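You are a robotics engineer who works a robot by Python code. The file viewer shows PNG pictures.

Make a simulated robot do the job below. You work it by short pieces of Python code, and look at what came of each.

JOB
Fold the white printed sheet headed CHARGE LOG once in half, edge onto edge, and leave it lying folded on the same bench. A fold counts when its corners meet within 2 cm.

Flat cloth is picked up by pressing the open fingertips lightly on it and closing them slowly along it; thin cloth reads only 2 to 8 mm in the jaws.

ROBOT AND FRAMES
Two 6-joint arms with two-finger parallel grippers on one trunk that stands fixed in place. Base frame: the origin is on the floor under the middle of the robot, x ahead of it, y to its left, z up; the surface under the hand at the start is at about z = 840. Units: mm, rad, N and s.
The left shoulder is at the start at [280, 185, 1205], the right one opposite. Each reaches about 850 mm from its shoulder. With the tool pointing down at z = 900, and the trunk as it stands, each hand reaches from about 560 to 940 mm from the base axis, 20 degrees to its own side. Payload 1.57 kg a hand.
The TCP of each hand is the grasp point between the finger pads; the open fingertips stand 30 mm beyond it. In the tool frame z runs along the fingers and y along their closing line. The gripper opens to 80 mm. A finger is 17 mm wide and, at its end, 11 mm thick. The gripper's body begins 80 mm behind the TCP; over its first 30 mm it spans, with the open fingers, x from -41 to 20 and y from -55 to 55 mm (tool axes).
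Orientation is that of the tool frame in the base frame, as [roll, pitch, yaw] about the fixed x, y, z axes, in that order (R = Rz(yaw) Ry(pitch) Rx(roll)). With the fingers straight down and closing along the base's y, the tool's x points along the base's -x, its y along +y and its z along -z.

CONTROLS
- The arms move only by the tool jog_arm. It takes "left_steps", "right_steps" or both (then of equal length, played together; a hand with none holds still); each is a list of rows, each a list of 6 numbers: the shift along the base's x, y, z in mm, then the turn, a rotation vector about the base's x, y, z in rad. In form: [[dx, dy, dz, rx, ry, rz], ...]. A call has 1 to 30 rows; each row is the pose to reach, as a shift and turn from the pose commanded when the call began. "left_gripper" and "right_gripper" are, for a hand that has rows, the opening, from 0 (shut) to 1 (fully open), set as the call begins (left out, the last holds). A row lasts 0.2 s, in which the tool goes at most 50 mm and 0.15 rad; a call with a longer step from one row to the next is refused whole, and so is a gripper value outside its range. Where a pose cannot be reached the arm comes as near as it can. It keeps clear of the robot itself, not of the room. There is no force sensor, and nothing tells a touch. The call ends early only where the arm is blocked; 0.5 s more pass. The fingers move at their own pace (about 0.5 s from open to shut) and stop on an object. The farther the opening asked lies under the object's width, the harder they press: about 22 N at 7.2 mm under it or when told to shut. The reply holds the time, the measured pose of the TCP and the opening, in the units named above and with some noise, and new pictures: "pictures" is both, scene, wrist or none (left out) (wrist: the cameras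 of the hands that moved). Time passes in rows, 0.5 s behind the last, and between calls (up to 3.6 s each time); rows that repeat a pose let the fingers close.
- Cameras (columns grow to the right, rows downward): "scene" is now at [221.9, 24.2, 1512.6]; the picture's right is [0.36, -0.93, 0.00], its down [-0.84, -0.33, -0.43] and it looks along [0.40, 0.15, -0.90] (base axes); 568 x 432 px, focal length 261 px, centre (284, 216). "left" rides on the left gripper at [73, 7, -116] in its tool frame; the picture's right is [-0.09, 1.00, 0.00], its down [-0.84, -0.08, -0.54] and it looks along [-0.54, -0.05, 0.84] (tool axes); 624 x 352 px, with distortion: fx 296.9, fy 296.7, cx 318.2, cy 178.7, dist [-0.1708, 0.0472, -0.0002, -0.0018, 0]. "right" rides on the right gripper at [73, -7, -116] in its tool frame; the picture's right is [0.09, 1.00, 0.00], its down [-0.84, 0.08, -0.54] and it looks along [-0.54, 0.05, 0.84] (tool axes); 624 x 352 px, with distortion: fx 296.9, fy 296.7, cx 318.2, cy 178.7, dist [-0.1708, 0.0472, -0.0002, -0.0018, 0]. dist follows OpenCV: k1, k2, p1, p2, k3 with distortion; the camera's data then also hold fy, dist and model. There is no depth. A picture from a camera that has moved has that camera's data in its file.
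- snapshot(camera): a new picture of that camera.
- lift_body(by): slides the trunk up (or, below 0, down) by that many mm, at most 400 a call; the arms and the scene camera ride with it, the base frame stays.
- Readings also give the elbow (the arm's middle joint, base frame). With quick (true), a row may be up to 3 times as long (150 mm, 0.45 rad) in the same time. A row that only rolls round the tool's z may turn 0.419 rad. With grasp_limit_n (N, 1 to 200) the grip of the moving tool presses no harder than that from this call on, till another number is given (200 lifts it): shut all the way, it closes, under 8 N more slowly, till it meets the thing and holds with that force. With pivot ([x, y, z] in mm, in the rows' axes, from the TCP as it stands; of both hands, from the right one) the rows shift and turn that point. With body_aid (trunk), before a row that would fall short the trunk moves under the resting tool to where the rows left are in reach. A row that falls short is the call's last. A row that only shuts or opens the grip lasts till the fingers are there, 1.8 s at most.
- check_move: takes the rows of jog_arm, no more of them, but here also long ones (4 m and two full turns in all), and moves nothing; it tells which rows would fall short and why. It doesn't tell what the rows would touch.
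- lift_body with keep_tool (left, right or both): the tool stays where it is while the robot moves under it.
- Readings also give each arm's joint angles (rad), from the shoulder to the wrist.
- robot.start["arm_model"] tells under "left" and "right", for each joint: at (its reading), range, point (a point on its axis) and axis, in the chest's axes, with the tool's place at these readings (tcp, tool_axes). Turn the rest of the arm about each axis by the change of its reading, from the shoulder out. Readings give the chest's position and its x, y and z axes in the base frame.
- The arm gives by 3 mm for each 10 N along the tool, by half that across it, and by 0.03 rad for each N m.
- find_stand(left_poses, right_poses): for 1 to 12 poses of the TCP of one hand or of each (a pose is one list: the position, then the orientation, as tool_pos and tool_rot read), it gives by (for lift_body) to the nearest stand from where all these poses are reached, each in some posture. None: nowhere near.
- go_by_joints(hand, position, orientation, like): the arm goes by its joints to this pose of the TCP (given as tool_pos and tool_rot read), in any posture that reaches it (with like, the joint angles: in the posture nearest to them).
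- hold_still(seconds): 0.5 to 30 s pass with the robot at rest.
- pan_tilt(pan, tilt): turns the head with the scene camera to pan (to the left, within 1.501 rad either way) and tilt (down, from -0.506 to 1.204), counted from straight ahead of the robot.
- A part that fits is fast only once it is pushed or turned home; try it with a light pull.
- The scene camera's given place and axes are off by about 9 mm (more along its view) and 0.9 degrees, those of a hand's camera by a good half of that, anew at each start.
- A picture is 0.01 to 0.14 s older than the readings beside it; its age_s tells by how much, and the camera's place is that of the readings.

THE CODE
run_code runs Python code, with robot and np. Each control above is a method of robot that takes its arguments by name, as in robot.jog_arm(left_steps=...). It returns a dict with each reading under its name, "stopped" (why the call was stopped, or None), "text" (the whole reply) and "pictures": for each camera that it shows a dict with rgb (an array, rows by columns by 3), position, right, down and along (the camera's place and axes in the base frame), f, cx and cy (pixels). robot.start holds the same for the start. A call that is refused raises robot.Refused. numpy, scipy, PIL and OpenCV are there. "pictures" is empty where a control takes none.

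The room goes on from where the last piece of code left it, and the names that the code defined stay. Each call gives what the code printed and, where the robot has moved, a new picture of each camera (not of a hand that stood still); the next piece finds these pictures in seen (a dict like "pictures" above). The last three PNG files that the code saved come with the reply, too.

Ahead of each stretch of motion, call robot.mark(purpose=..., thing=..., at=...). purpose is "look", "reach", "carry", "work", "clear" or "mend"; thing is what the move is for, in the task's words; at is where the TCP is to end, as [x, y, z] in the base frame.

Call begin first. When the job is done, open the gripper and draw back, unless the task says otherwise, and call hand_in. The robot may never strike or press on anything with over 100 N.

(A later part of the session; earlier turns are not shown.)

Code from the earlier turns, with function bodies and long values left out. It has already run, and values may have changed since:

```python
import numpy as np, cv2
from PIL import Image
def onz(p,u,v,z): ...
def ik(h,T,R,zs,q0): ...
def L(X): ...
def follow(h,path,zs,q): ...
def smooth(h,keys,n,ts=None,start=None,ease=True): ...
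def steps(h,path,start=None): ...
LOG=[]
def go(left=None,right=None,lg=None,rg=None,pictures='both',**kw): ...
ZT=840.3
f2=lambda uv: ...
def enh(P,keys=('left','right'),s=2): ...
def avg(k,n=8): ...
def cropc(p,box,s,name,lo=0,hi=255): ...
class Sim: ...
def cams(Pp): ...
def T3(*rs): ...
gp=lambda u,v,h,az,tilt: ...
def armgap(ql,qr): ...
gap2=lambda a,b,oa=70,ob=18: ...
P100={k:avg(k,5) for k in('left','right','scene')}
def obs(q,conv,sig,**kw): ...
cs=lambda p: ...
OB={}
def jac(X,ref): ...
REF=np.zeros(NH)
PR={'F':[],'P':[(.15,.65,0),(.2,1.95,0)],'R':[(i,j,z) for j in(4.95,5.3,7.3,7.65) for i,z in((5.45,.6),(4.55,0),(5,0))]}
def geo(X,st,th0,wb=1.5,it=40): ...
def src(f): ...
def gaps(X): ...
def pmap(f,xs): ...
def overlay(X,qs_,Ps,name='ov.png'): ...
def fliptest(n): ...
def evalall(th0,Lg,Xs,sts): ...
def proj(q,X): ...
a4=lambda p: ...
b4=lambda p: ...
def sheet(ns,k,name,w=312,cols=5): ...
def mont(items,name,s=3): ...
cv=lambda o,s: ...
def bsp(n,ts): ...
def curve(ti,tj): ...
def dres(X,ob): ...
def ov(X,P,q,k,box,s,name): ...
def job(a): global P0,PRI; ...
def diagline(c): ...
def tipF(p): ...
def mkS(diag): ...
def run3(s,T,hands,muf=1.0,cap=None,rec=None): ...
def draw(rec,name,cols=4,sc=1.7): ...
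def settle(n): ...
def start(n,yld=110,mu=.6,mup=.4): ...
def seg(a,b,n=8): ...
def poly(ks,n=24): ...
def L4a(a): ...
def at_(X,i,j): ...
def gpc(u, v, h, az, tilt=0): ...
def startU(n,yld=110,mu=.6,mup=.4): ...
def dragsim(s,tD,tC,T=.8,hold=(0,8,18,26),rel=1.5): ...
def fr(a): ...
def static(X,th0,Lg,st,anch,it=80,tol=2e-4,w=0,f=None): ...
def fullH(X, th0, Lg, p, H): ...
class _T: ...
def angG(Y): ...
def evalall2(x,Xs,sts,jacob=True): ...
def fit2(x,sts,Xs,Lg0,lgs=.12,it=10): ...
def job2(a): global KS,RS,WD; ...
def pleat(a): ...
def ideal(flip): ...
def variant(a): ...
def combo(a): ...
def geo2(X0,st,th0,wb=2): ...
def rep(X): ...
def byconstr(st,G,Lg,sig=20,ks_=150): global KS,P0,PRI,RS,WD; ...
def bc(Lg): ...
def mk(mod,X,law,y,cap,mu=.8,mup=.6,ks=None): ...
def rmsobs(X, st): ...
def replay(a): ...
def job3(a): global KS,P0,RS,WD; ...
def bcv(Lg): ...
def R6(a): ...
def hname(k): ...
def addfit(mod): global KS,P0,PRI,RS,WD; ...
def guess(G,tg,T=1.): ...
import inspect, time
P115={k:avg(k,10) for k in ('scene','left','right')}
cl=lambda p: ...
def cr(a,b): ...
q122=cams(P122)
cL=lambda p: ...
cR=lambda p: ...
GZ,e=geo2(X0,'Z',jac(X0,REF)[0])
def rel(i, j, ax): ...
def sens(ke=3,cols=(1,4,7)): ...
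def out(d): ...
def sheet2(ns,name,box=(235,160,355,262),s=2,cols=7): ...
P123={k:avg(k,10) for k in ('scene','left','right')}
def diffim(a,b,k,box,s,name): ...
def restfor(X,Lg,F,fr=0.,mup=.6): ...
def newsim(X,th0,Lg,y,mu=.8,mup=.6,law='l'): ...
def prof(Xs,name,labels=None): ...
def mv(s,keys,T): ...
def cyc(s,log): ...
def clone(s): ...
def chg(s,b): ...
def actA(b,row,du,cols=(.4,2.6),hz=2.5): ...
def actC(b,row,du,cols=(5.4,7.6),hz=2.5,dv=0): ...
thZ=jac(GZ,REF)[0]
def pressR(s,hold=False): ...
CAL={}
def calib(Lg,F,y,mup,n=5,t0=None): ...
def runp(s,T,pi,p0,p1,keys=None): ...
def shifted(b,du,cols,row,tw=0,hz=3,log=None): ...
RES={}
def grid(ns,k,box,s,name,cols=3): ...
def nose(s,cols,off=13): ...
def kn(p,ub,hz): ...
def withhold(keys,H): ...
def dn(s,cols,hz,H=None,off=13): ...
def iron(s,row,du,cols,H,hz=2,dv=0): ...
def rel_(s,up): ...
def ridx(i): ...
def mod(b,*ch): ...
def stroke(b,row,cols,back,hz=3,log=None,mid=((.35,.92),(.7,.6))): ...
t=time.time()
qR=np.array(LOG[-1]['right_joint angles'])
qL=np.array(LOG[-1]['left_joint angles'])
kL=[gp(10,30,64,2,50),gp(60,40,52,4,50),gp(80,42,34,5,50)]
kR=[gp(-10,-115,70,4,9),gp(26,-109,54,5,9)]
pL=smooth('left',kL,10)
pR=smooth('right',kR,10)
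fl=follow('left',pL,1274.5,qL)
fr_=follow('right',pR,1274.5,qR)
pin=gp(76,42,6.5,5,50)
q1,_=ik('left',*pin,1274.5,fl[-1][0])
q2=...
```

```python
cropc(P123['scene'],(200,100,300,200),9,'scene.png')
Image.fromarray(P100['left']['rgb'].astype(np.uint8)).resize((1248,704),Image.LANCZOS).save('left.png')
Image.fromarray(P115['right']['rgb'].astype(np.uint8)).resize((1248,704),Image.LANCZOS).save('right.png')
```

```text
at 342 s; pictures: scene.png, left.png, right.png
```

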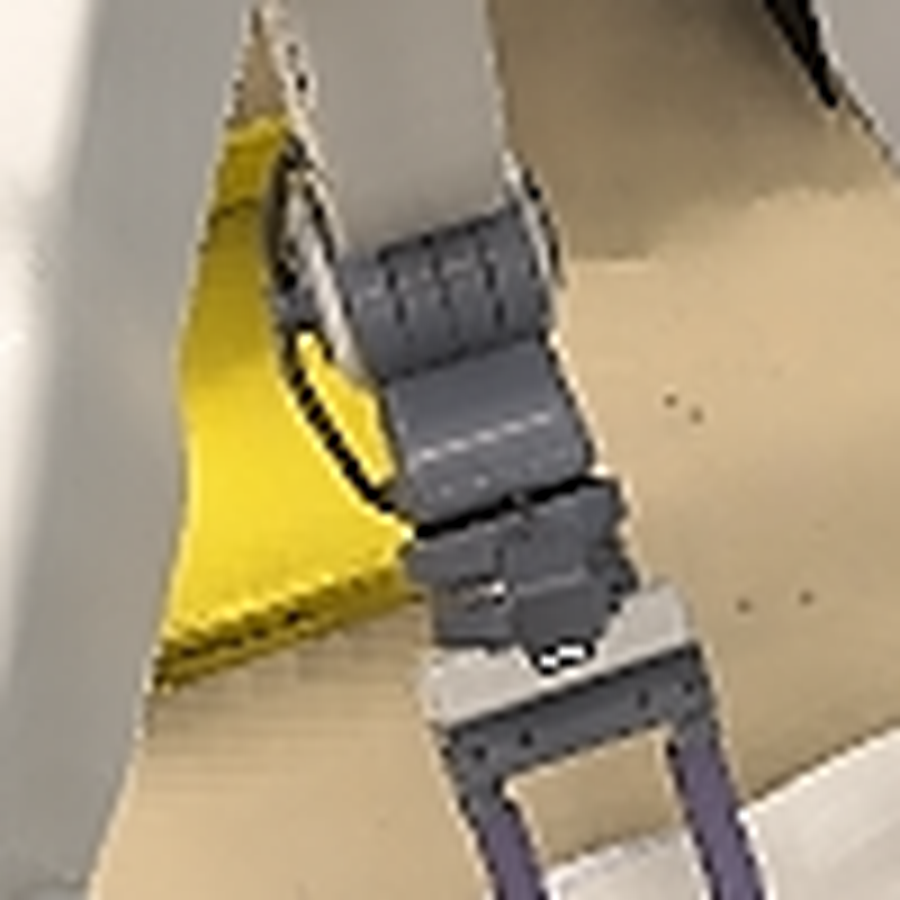

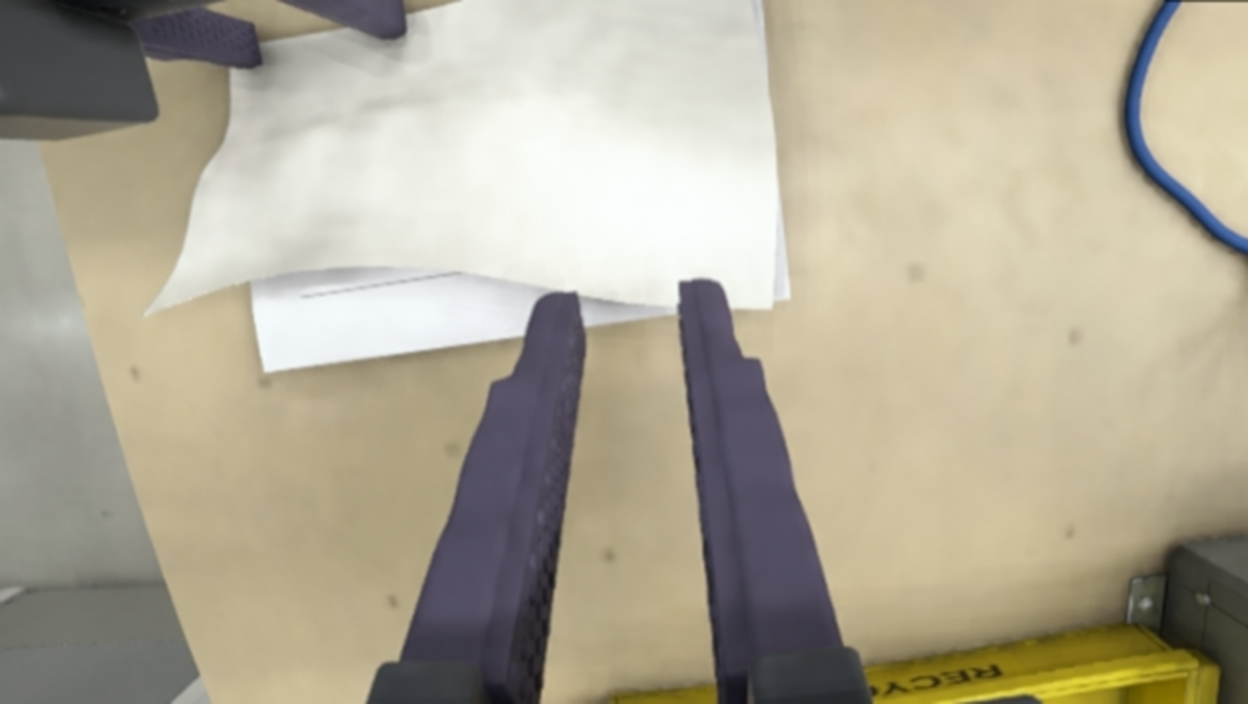

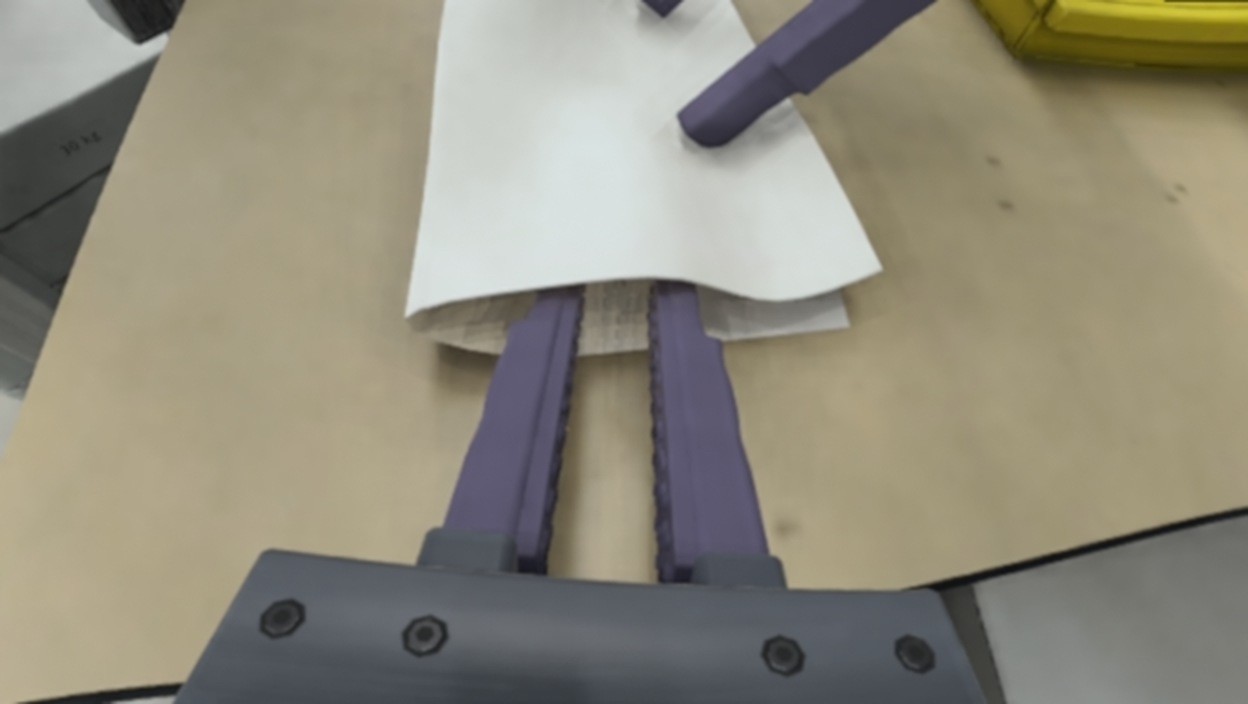

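```python
q115=cams(P115);b0=onz(q115[1],*f2((1015,58)),ZT);print(np.round(L(b0)),[np.round(L(onz(q115[1],*f2((1055,5)),ZT+h))) for h in (20,30,40)])
kL=[gp(10,30,66,2,49),gp(60,40,54,4,46),gp(82,42,34,5,45)];kR=[gp(-10,-115,72,4,9),gp(26,-109,54,5,9)]
pL=smooth('left',kL,9);pR=smooth('right',kR,9)
robot.mark(purpose='reach',thing='white CHARGE LOG sheet: bare corner of the lower half and arch of the upper half',at=pL[-1][0].round(1).tolist())
r=go(left=pL,right=pR,lg=0.16,rg=0.55,pictures=None)
P124={k:avg(k,10) for k in ('scene','left','right')}
q124=cams(P124);enh(P124)
cropc(P124['scene'],(240,170,340,255),10,'scene.png')
```

```text
[218.  -5.   0.] [array([238.,  13.,  20.]), array([219.,  -7.,  30.]), array([199., -26.,  40.])]
t 344.5 stopped None chest [279.8, -0.7, 1272.8]
left tip [75.24 41.52 33.9 ] err [-0.76 -0.07 -0.11] rot err mrad [ 3.18  0.88 -2.45] open 12.4 q [0.405, 1.319, 0.0, 1.517, 0.342, 1.07, 0.148]
right tip [  20.96 -109.45   53.88] err [ 1.   -0.01 -0.13] rot err mrad [3.36 2.23 3.23] open 43.7 q [-0.656, 1.124, 0.0, 1.515, -0.04, 0.661, -0.155]
at 344 s; pictures: scene, right, left, left.png, right.png, scene.png
```

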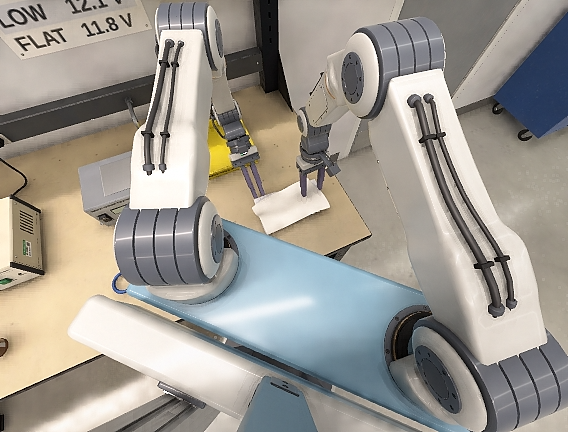

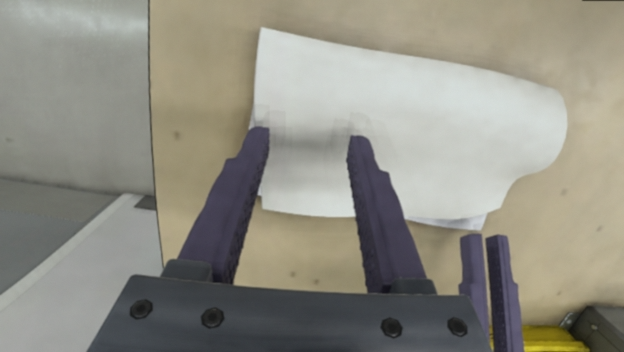

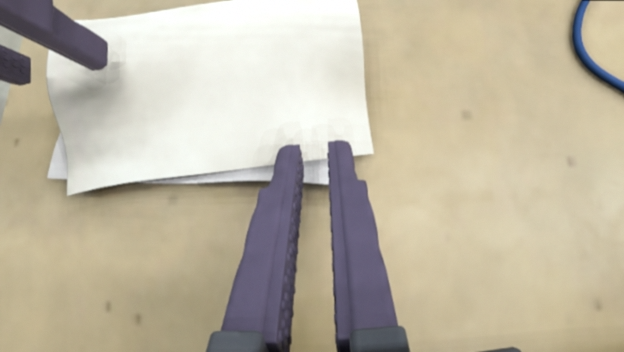

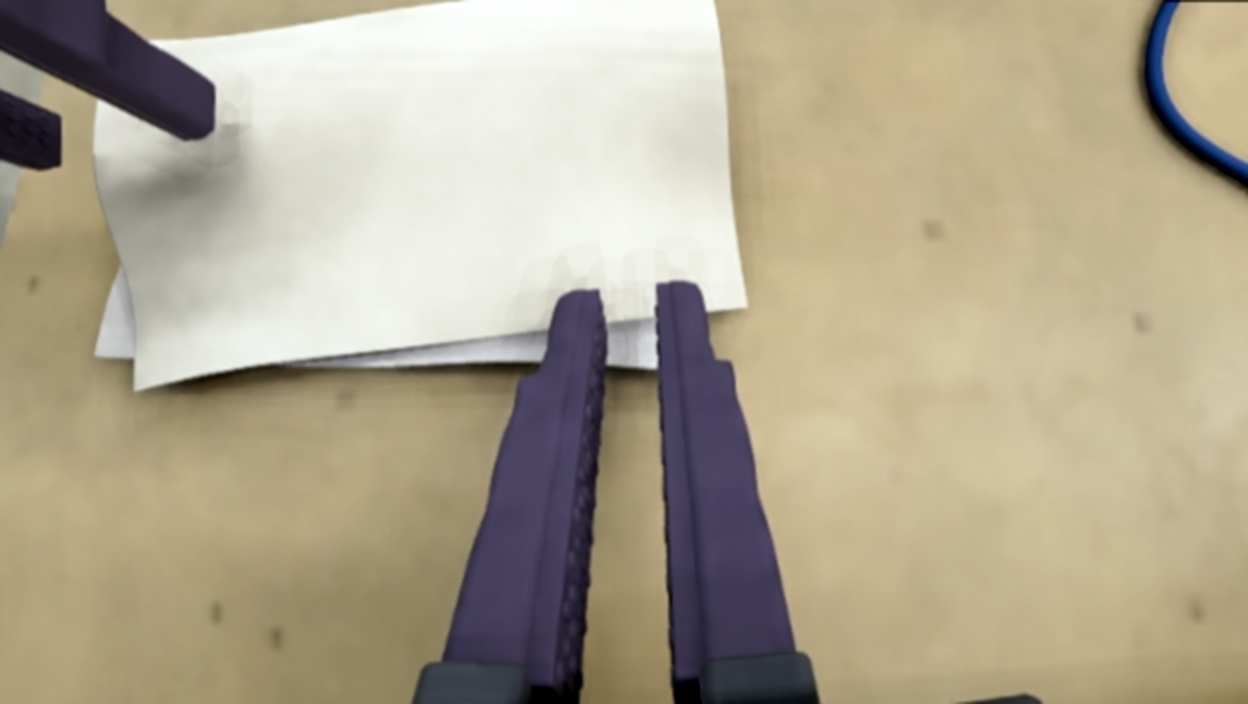

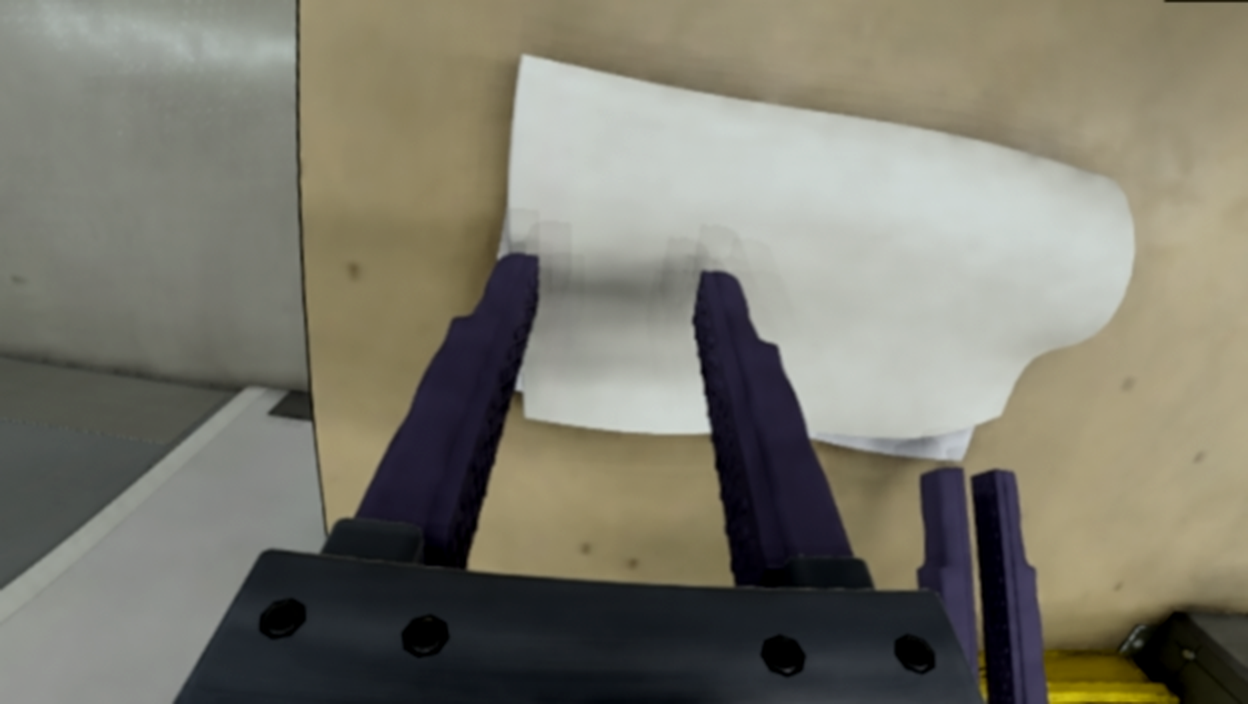

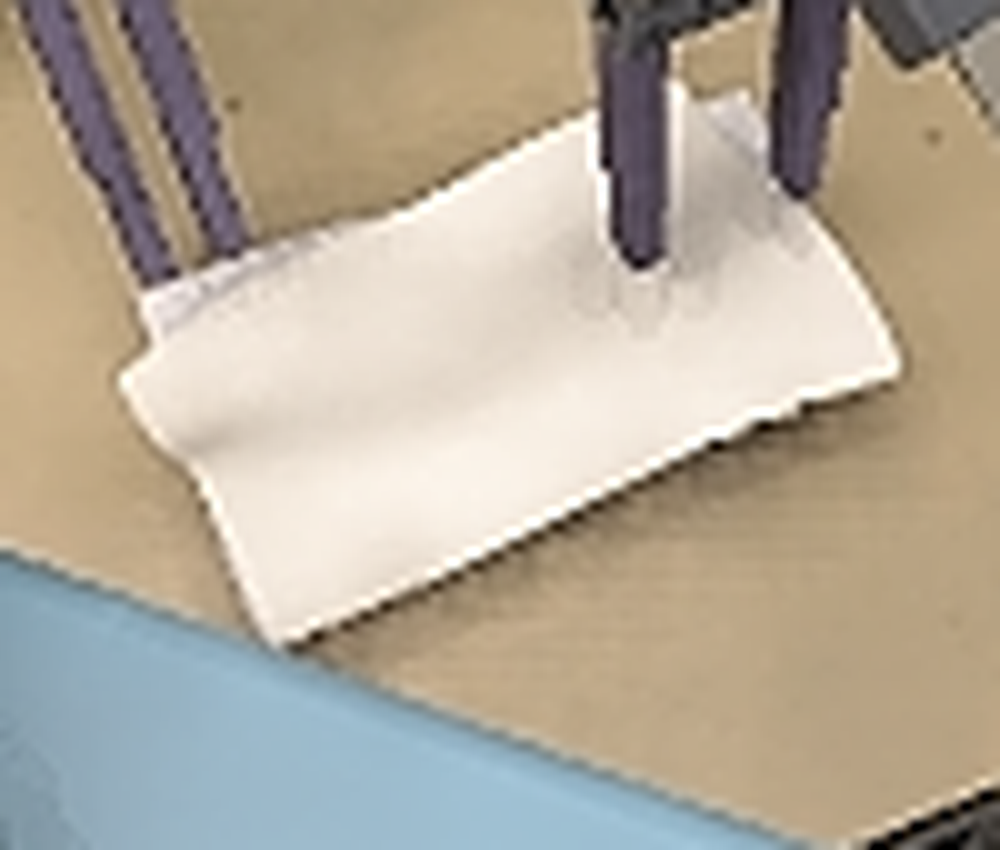

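```python
ql,qr,qs=q124
print('A',T3((qr,f2((962,460))),(qs,cs((135,295)))));print('D',T3((qr,f2((1001,415))),(ql,f2((747,307))),(qs,cs((118,378)))))
print('C',T3((qr,f2((525,418))),(ql,f2((134,391)))));print('B',T3((q122[1],f2((528,503))),(ql,f2((95,356))),(qs,cs((748,93)))))
OB['Z2']=OB['Z']+obs(ql,f2,1.2,B=(95,356),C=(134,391),D=(747,307),tr=[(96,110),(94,160),(103,215),(120,265),(132,310),(135,350)],tl=[(716,20),(724,80),(728,150),(735,230),(742,275)],tf=[(200,377),(300,361),(400,347),(500,334),(630,321),(725,309)],bf=[(120,358),(320,368),(420,367),(520,363),(630,368)],si=[(180,39),(280,28),(400,9)],br=[(115,280),(103,320)])\
 +obs(qr,f2,1.3,C=(525,418),A=(962,460),D=(1001,415),si=[(600,72),(700,91),(800,108),(900,124),(1000,146),(1080,168)],tl=[(1120,187),(1135,240),(1125,295),(1100,333),(1060,349),(1030,365),(1012,390)],tf=[(600,429),(680,434),(850,436),(920,439),(975,425)],bf=[(850,448),(920,456)],bl=[(968,442)],tr=[(521,62),(513,120),(509,190)])\
 +obs(qs,cs,2.2,A=(135,295),B=(748,93))
PR['Z2']=[]
GZ2,e=geo(GZ,'Z2',thZ,wb=2,it=50);print(e);rep(GZ2)
print(np.round(GZ2[:4]),np.round(GZ2[90:94]))
ov(GZ2,P124,ql,'left',(30,0,400,220),4,'left.png');ov(GZ2,P124,qr,'right',(230,10,590,250),4,'right.png')
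```

```text
A (array([86.9, 60.5,  5.8]), [0.9, 0.9])
D (array([63.4, 74.7,  0.6]), [1.6, 0.6, 1.1])
C (array([  92.9, -133.4,   12.7]), [1.1, 1.1])
B (array([  79.4, -153.6,   11.8]), [0.4, 0.2, 0.6])
0.9384506407787123
D-A [-23.  15.  -6.] 28  C-B [12. 20. -0.] 23 hmax 47
r2    4    1   -2   -3    0   -1   -2   -2 |d  -9  -3   4   5  -3  -3  -2   4 |c  -3  -8   1   6   4   3  -1
r3    5    1   -2    1    6    9   10    6 |d  -9   0   9   4   1   0  -1  -2 |c   1  -5  -2   0   1   2   2
r4   22   31   33   38   44   50   57   63 |d  13  12  10  10   9   8   7   6 |c  -8  -7  -7  -6  -6  -6  -4
r5  115  108  102  101   98  102  100   95 |d   2   2   7   5  14   4  -1  10 |c   0  -1  -5  -3 -11  -3   0
r6   15   13    7    5   -2   -7    0    5 |d  -1  -2   1   4  -3   9  17  10 |c   1   5  -2   4  -6 -10  -5
r7   54   67   44   43   54   50   39   27 |d  18 -33   3  12   4   1  -6  -8 |c -14  27  -1  -7  -2   2   6
r8   11   -2   -2    0   -7  -13  -20  -17 |d -51   2  14  -6  -8 -16  -4  27 |c  -1  28  -3   0   5  10   4
r9  -11  -12   -5  -20   -5    1    1  -12 |d   2  24 -27  13  -7  -3   8 -14 |c  -1  21  13 -15  -1   9  17
[[85, 60, 7], [57, 60, 4], [29, 62, 5], [1, 63, 6], [-27, 64, 6], [-53, 64, 13], [-32, 67, 31], [-6, 69, 42], [18, 69, 28], [35, 69, 5], [62, 75, 1]]
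[[83, 6, 16], [55, 7, 13], [27, 8, 10], [0, 9, 6], [-28, 10, 4], [-51, 11, 19], [-29, 13, 36], [-4, 16, 47], [22, 19, 37], [48, 22, 28], [73, 25, 16]]
[[82, -46, 4], [54, -46, 3], [26, -45, 2], [-1, -44, 2], [-29, -44, 3], [-48, -43, 24], [-24, -40, 37], [2, -38, 47], [26, -35, 33], [51, -31, 20], [78, -28, 13]]
[[81, -100, 7], [53, -99, 7], [25, -99, 6], [-3, -98, 3], [-30, -98, 5], [-45, -96, 29], [-18, -94, 36], [9, -92, 44], [32, -88, 29], [59, -85, 24], [86, -81, 20]]
[[80, -154, 12], [52, -153, 11], [24, -153, 9], [-4, -152, 7], [-32, -152, 8], [-42, -150, 34], [-15, -148, 39], [13, -145, 38], [39, -142, 26], [63, -136, 14], [91, -134, 12]]
[[ 85.  60.   7.]
 [ 84.  33.  12.]
 [ 83.   6.  16.]
 [ 83. -20.  11.]] [[62. 75.  1.]
 [68. 51. 12.]
 [73. 25. 16.]
 [76. -2. 19.]]
at 344 s; pictures: left.png, right.png
```

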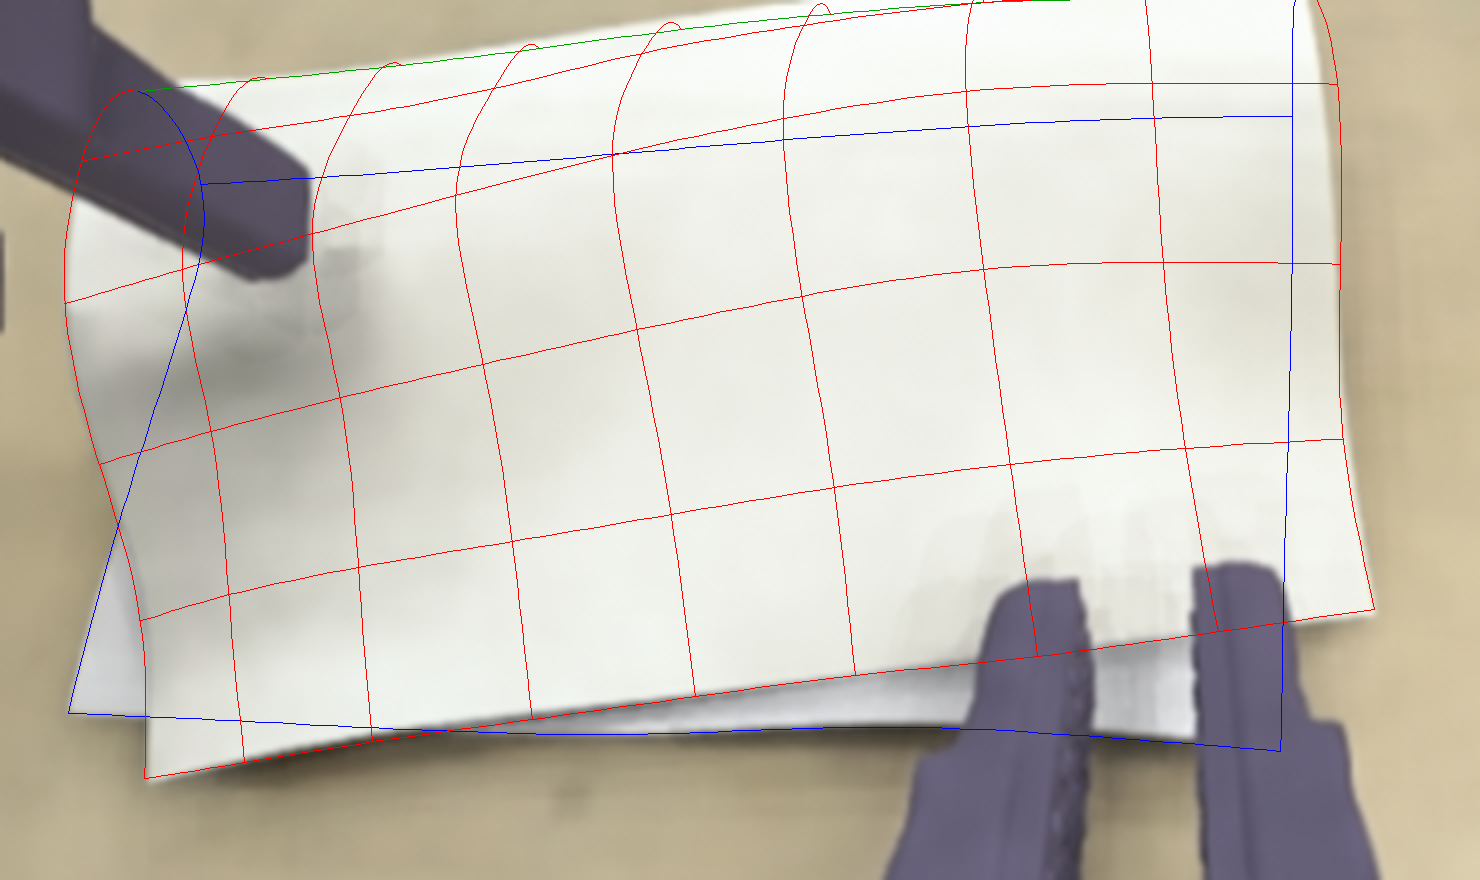

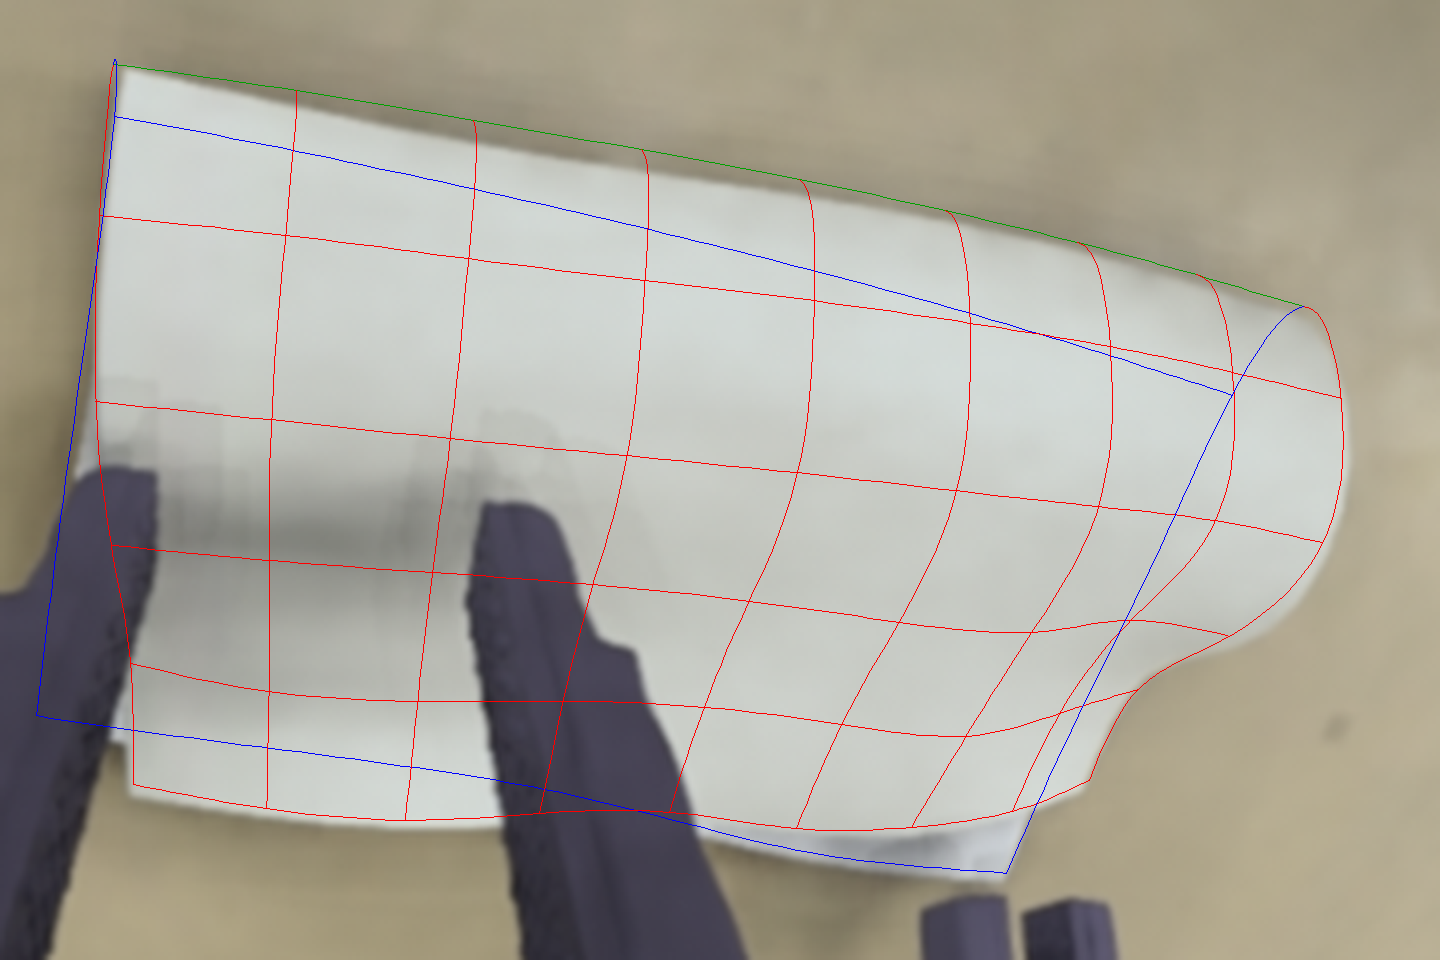

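```python
pin=gp(80.3,42,5.6,2,45)
pL=smooth('left',[gp(81,42,16,3,45),pin],6);pR=smooth('right',[gp(27,-108,35,5,9)],6)
pR2=smooth('right',[gp(1,-110,30,3,9)],6,start=pR[-1])
robot.mark(purpose='work',thing='white CHARGE LOG sheet: pin the lower half and roll the upper half back at the right',at=pR2[-1][0].round(1).tolist())
r=go(left=pL+[pin]*6,right=pR+pR2,pictures=None)
P125={k:avg(k,10) for k in ('scene','left','right')}
q125=cams(P125);enh(P125)
cropc(P125['scene'],(240,170,340,255),10,'scene.png')
```

```text
t 347.2 stopped None chest [279.7, -0.7, 1272.8]
left tip [72.98 40.25  6.28] err [-1.22 -1.68  0.59] rot err mrad [ 3.78  4.74 -2.81] open 12.3 q [0.384, 1.407, 0.0, 1.422, 0.318, 1.082, 0.141]
right tip [  -5.03 -112.28   28.87] err [-0.01 -2.08 -1.13] rot err mrad [4.48 1.16 2.98] open 43.7 q [-0.644, 1.148, 0.0, 1.599, -0.04, 0.552, -0.131]
at 347 s; pictures: scene, right, left, left.png, right.png, scene.png
```

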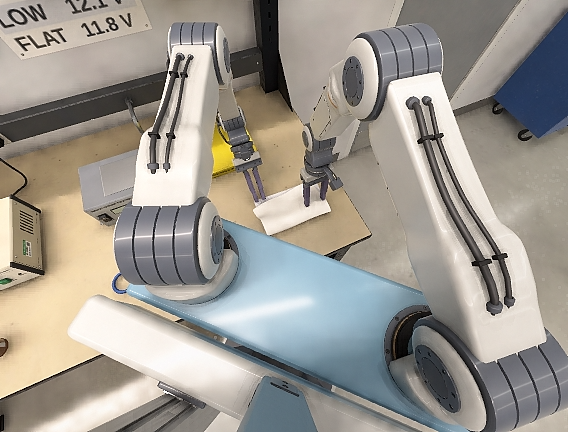

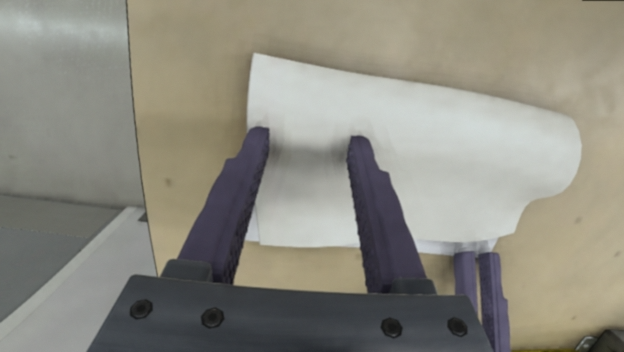

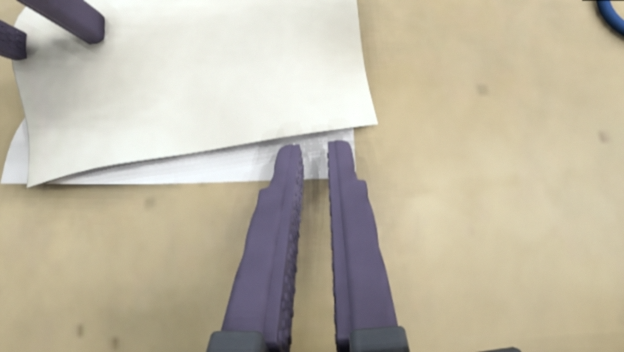

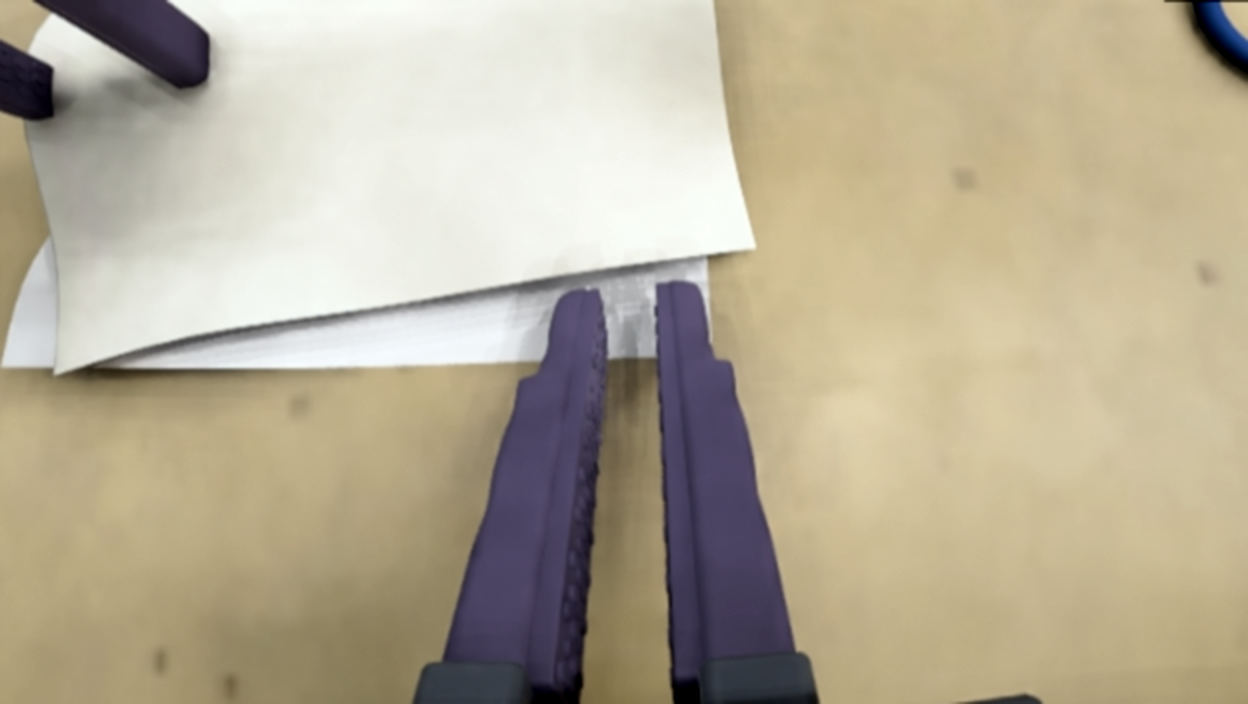

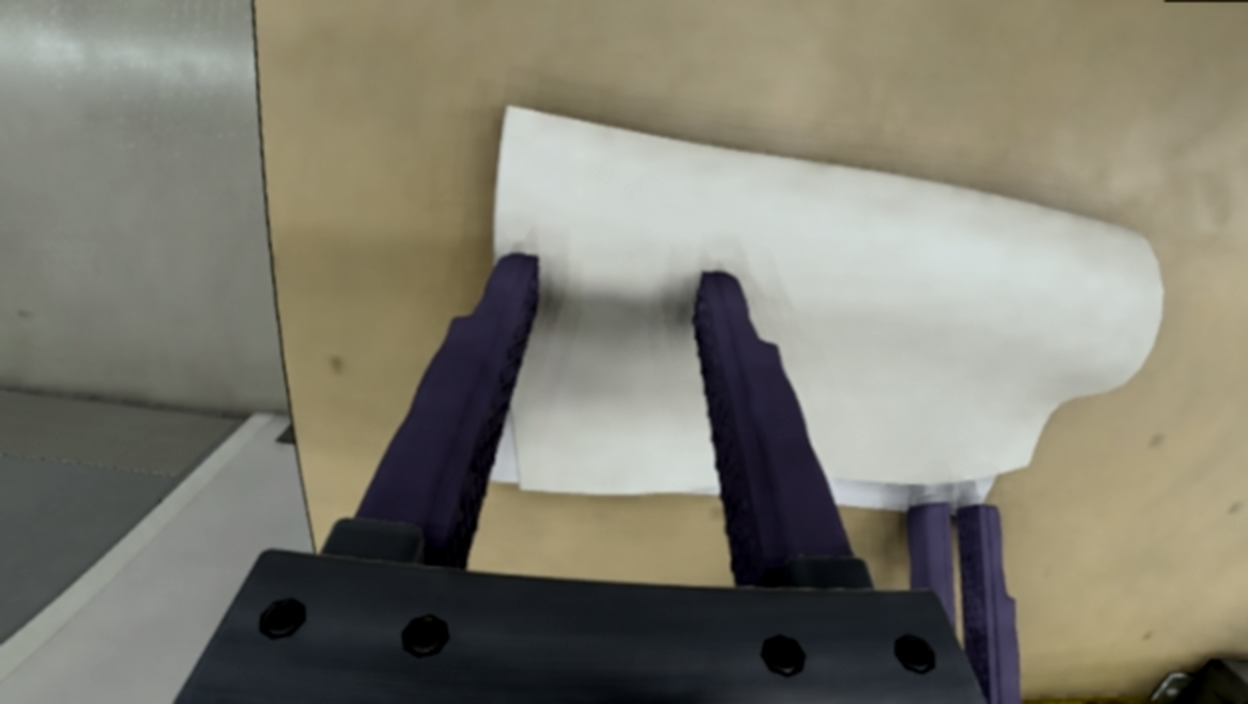

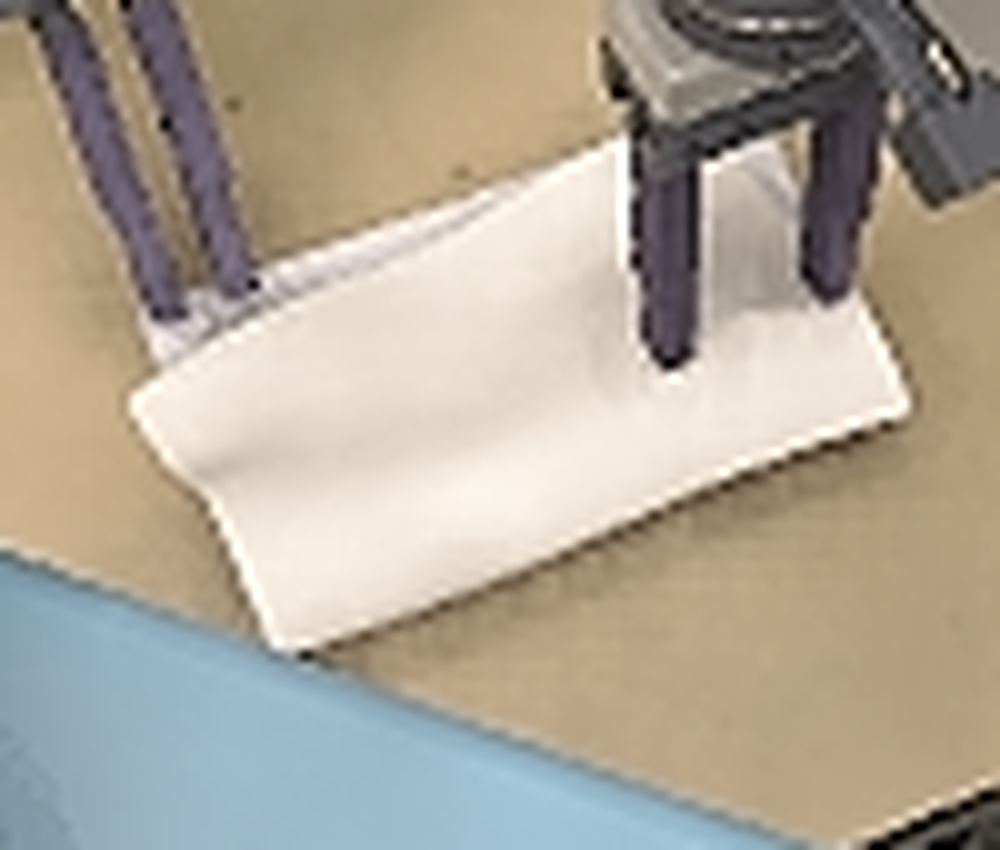

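```python
ql,qr,qs=q125
print('C',T3((qr,f2((521,489))),(ql,f2((54,375)))),'D',T3((qr,f2((1029,465))),(ql,f2((756,248))),(qs,cs((128,400)))),'fr',T3((qr,f2((508,105))),(qs,cs((912,412)))))
OB['a']=obs(ql,f2,1.2,B=(2,367),C=(54,375),D=(756,248),tr=[(45,22),(30,48),(28,135),(40,190),(52,245),(58,300)],tl=[(714,20),(722,90),(733,160),(746,215)],tf=[(120,354),(200,335),(300,318),(400,303),(500,286),(600,269),(730,252)],bf=[(30,368),(200,370),(400,367),(500,363),(630,358)],br=[(35,262),(15,305)],bl=[(708,270)])\
 +obs(qr,f2,1.3,C=(521,489),D=(1029,465),si=[(600,124),(700,144),(800,159),(900,175),(1000,197),(1100,222)],tl=[(1148,245),(1163,295),(1152,345),(1128,383),(1090,395),(1058,410),(1040,440)],tf=[(600,494),(680,492),(850,480),(920,485),(1000,473)],bf=[(505,483),(850,505),(890,509)],bl=[(992,485)],tr=[(506,112),(498,180),(495,230),(514,430)])\
 +obs(qs,cs,2.2,D=(128,400),tl=[(165,460),(205,498),(240,580)],si=[(350,635),(500,570),(700,485),(850,430)])
PR['a']=[(0.2,.3,0),(0.2,1.1,0)]
Ga,e=geo2(GZ2,'a',jac(GZ2,REF)[0]);print(e);rep(Ga)
prof([GZ2,Ga],'m.png')
ov(Ga,P125,qr,'right',(230,30,590,270),4,'right.png')
```

```text
C (array([  81.7, -136.1,   11.6]), [0.8, 0.8]) D (array([55. , 75.2, -0.2]), [1.4, 1.3, 1.0]) fr (array([ -49.7, -148.8,   17.6]), [0.0, 0.0])
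0.5658535580687641
D-A [-30.  13.   0.] 33  C-B [ 2. 17. -2.] 18 hmax 42
r2    0    0   -1   -1    0   -2   -2    0 |d  -3  -2   1   1  -5  -4  -3   3 |c   1  -4   2   5   3   3  -2
r3   -1   -4   -6   -4   -1    1    2   -2 |d  -6  -1   3   0  -1  -1  -2  -2 |c   3  -2   0   1   2   2   2
r4    8   16   18   23   28   33   38   44 |d   9   6   6   6   6   6   6   5 |c  -4  -5  -4  -4  -3  -4  -4
r5  115  113  112  113  114  120  118  116 |d   4   5   7   8  15   3   2   9 |c  -3  -3  -5  -5 -11  -3  -1
r6   23   19   14   12    5    1    8   13 |d  -1   0   4   4  -2  12  16  11 |c   1   2  -2   2  -8 -10  -6
r7   59   72   48   46   57   53   41   28 |d  19 -31   1  13   6   0  -9 -12 |c -13  24   0  -9  -3   2   8
r8    9   -3   -2    1   -9  -17  -26  -22 |d -48   3  18  -8 -12 -22  -6  18 |c  -1  23  -3   2   6  12   3
r9  -14  -11   -7  -21   -4   -1    2   -7 |d   6  23 -28  11 -18  -1   5  -7 |c  -3  19  11 -15   3   9  12
[[84, 62, 0], [56, 62, 0], [28, 63, 0], [1, 64, 1], [-27, 65, 1], [-55, 65, 3], [-39, 67, 26], [-15, 68, 39], [10, 68, 25], [27, 70, 3], [54, 75, 0]]
[[83, 8, 2], [55, 9, 2], [27, 9, 3], [-1, 10, 3], [-29, 11, 0], [-56, 12, 7], [-37, 13, 28], [-13, 15, 42], [13, 17, 31], [39, 20, 21], [63, 23, 9]]
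[[81, -46, 0], [53, -45, 0], [26, -45, 1], [-2, -44, 2], [-30, -43, 0], [-56, -42, 11], [-34, -41, 28], [-8, -39, 40], [15, -36, 25], [40, -33, 12], [67, -30, 5]]
[[80, -100, 7], [52, -99, 6], [24, -98, 6], [-4, -98, 3], [-32, -97, 1], [-55, -96, 16], [-30, -94, 28], [-3, -93, 35], [19, -90, 19], [47, -86, 17], [74, -82, 16]]
[[78, -153, 14], [51, -153, 13], [23, -152, 9], [-5, -151, 7], [-33, -151, 3], [-54, -150, 21], [-28, -148, 29], [0, -146, 28], [26, -143, 18], [53, -139, 12], [81, -136, 12]]
at 347 s; pictures: m.png, right.png
```

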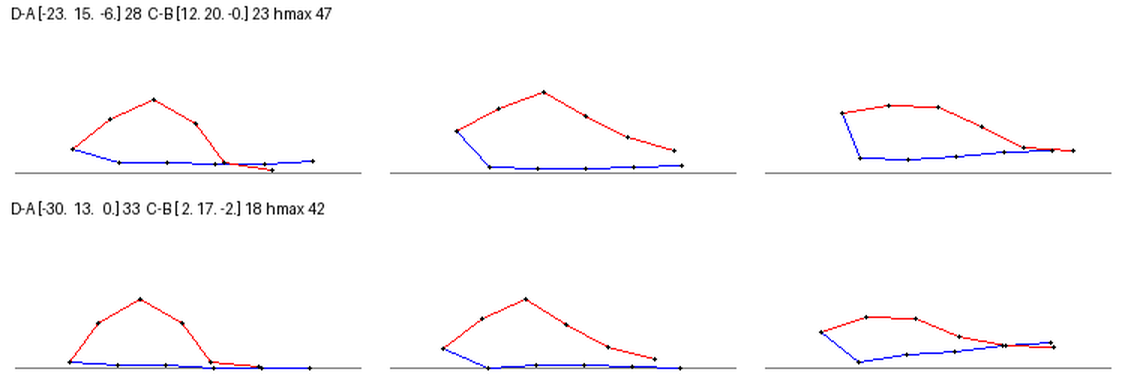

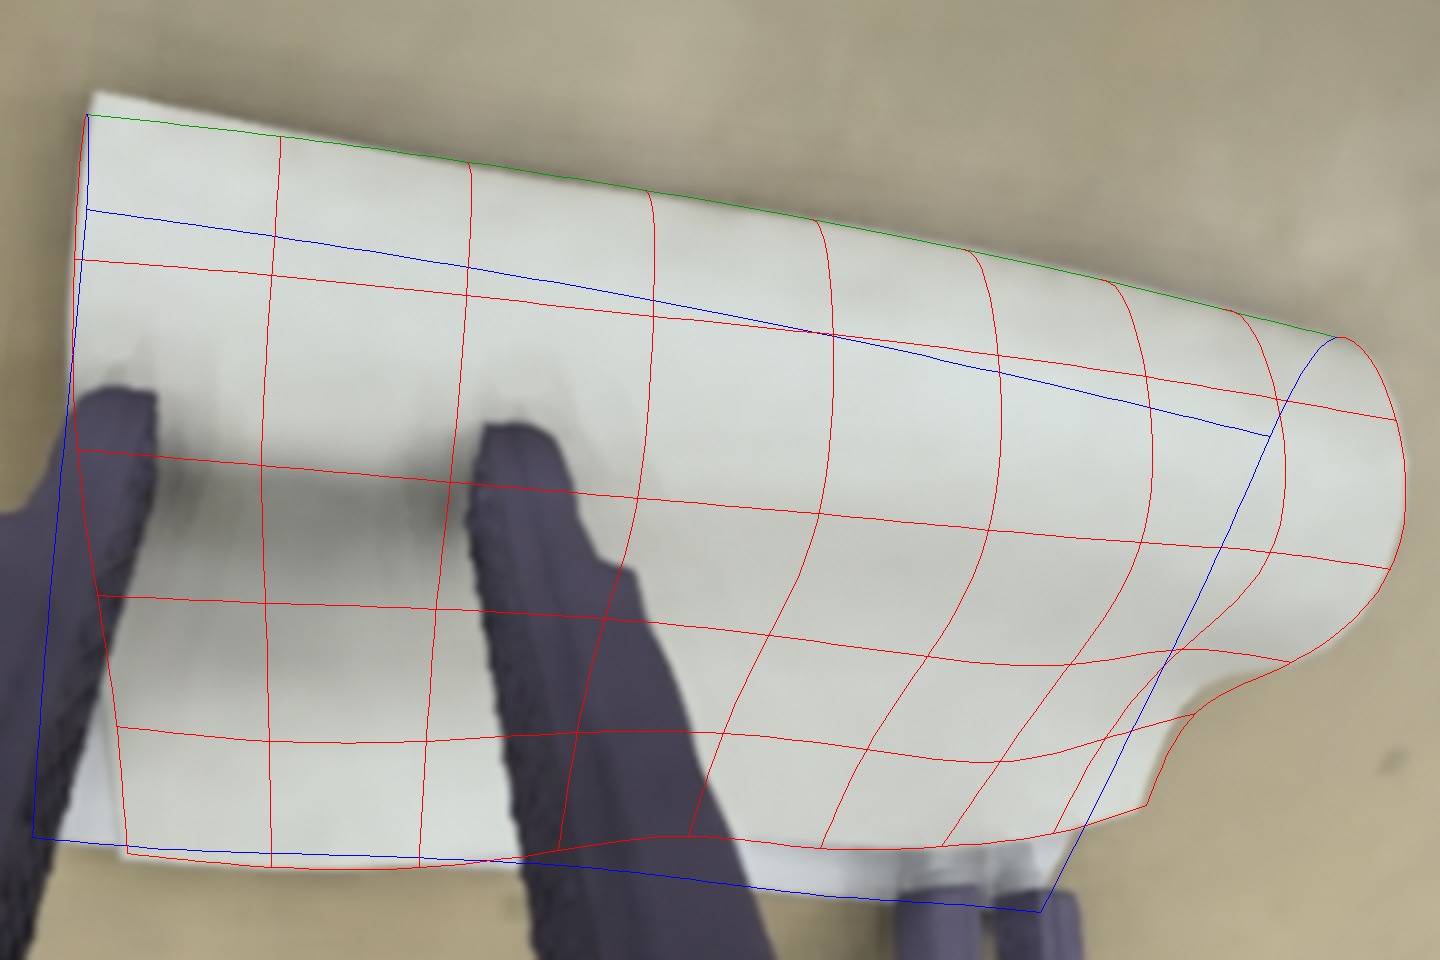

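```python
import textwrap
src=textwrap.dedent(inspect.getsource(Sim.run)).replace('1.2*pn','s.muf*pn');ns=dict(globals());exec(src,ns);Sim.run=ns['run'];Sim.muf=1.2
def fpts(u,v,h,az,o=44,tilt=9):
    a=np.radians(az);eu=np.array([np.cos(a),np.sin(a),0]);ev=np.array([-np.sin(a),np.cos(a),0]);c=np.array([u,v,h+7.])-6*eu
    return np.array([c+sg*(o/2+5.5)*ev+d*eu-[0,0,d*np.sin(np.radians(tilt))] for sg in(-1,1) for d in(-5,5)])
def first(b,muf):
    s=clone(b);s.muf=muf;pi=[0,1];p0=s.X[pi].copy();p1=p0.copy();p1[:,2]=0
    runp(s,.3,pi,p0,p1,[fpts(27,-108,48,5),fpts(27,-108,35,5)]);runp(s,.4,pi,p1,p1,[fpts(27,-108,35,5),fpts(1,-112,29,3),]);s.p1=p1;return s
t=time.time();ST={}
for Lg in (75,95):
    b=clone(CAL[Lg]);b.X[:,:2]+=GZ2[:45,:2].mean(0)-b.X[:45,:2].mean(0)
    print(Lg,np.round(b.X[[0,8,69,71]]).tolist())
    for muf in (.5,.8,1.1):
        s=first(b,muf);ST[Lg,muf]=s;print(Lg,muf,gaps(s.X),np.round(s.X[[0,8,69,71]]).tolist(),round(time.time()-t))
print(np.round(Ga[[0,8,69,71]]).tolist())
```

```text
75 [[87.0, 57.0, 0.0], [77.0, -155.0, 1.0], [9.0, -92.0, 37.0], [12.0, -146.0, 31.0]]
75 0.5 D-A [-21.  17.  -0.] 27  C-B [12. 18.  0.] 22 hmax 42 [[87.0, 57.0, 0.0], [77.0, -156.0, -0.0], [7.0, -93.0, 28.0], [10.0, -146.0, 22.0]] 3
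75 0.8 D-A [-29.  14.  -0.] 32  C-B [ 1. 15.  2.] 15 hmax 43 [[87.0, 57.0, 0.0], [75.0, -156.0, 0.0], [-6.0, -94.0, 30.0], [-4.0, -148.0, 24.0]] 7
75 1.1 D-A [-29.  14.  -0.] 32  C-B [ 0. 14.  2.] 15 hmax 43 [[87.0, 57.0, 0.0], [75.0, -156.0, -0.0], [-6.0, -94.0, 30.0], [-4.0, -148.0, 25.0]] 11
95 [[86.0, 58.0, 0.0], [79.0, -155.0, 1.0], [11.0, -93.0, 38.0], [15.0, -147.0, 31.0]]
95 0.5 D-A [-22.  16.  -0.] 27  C-B [10. 17.  1.] 20 hmax 41 [[86.0, 58.0, 0.0], [78.0, -155.0, -0.0], [6.0, -93.0, 28.0], [9.0, -147.0, 22.0]] 16
95 0.8 D-A [-28.  13.  -0.] 30  C-B [ 1. 14.  2.] 14 hmax 43 [[86.0, 58.0, 0.0], [75.0, -155.0, 0.0], [-6.0, -95.0, 30.0], [-4.0, -148.0, 24.0]] 21
95 1.1 D-A [-28.  12.  -0.] 31  C-B [-0. 13.  2.] 13 hmax 43 [[86.0, 58.0, 0.0], [75.0, -155.0, 1.0], [-6.0, -95.0, 30.0], [-4.0, -149.0, 24.0]] 27
[[84.0, 62.0, -0.0], [78.0, -153.0, 14.0], [-3.0, -93.0, 35.0], [0.0, -146.0, 28.0]]
at 347 s; pictures: none, as the robot has not moved
```

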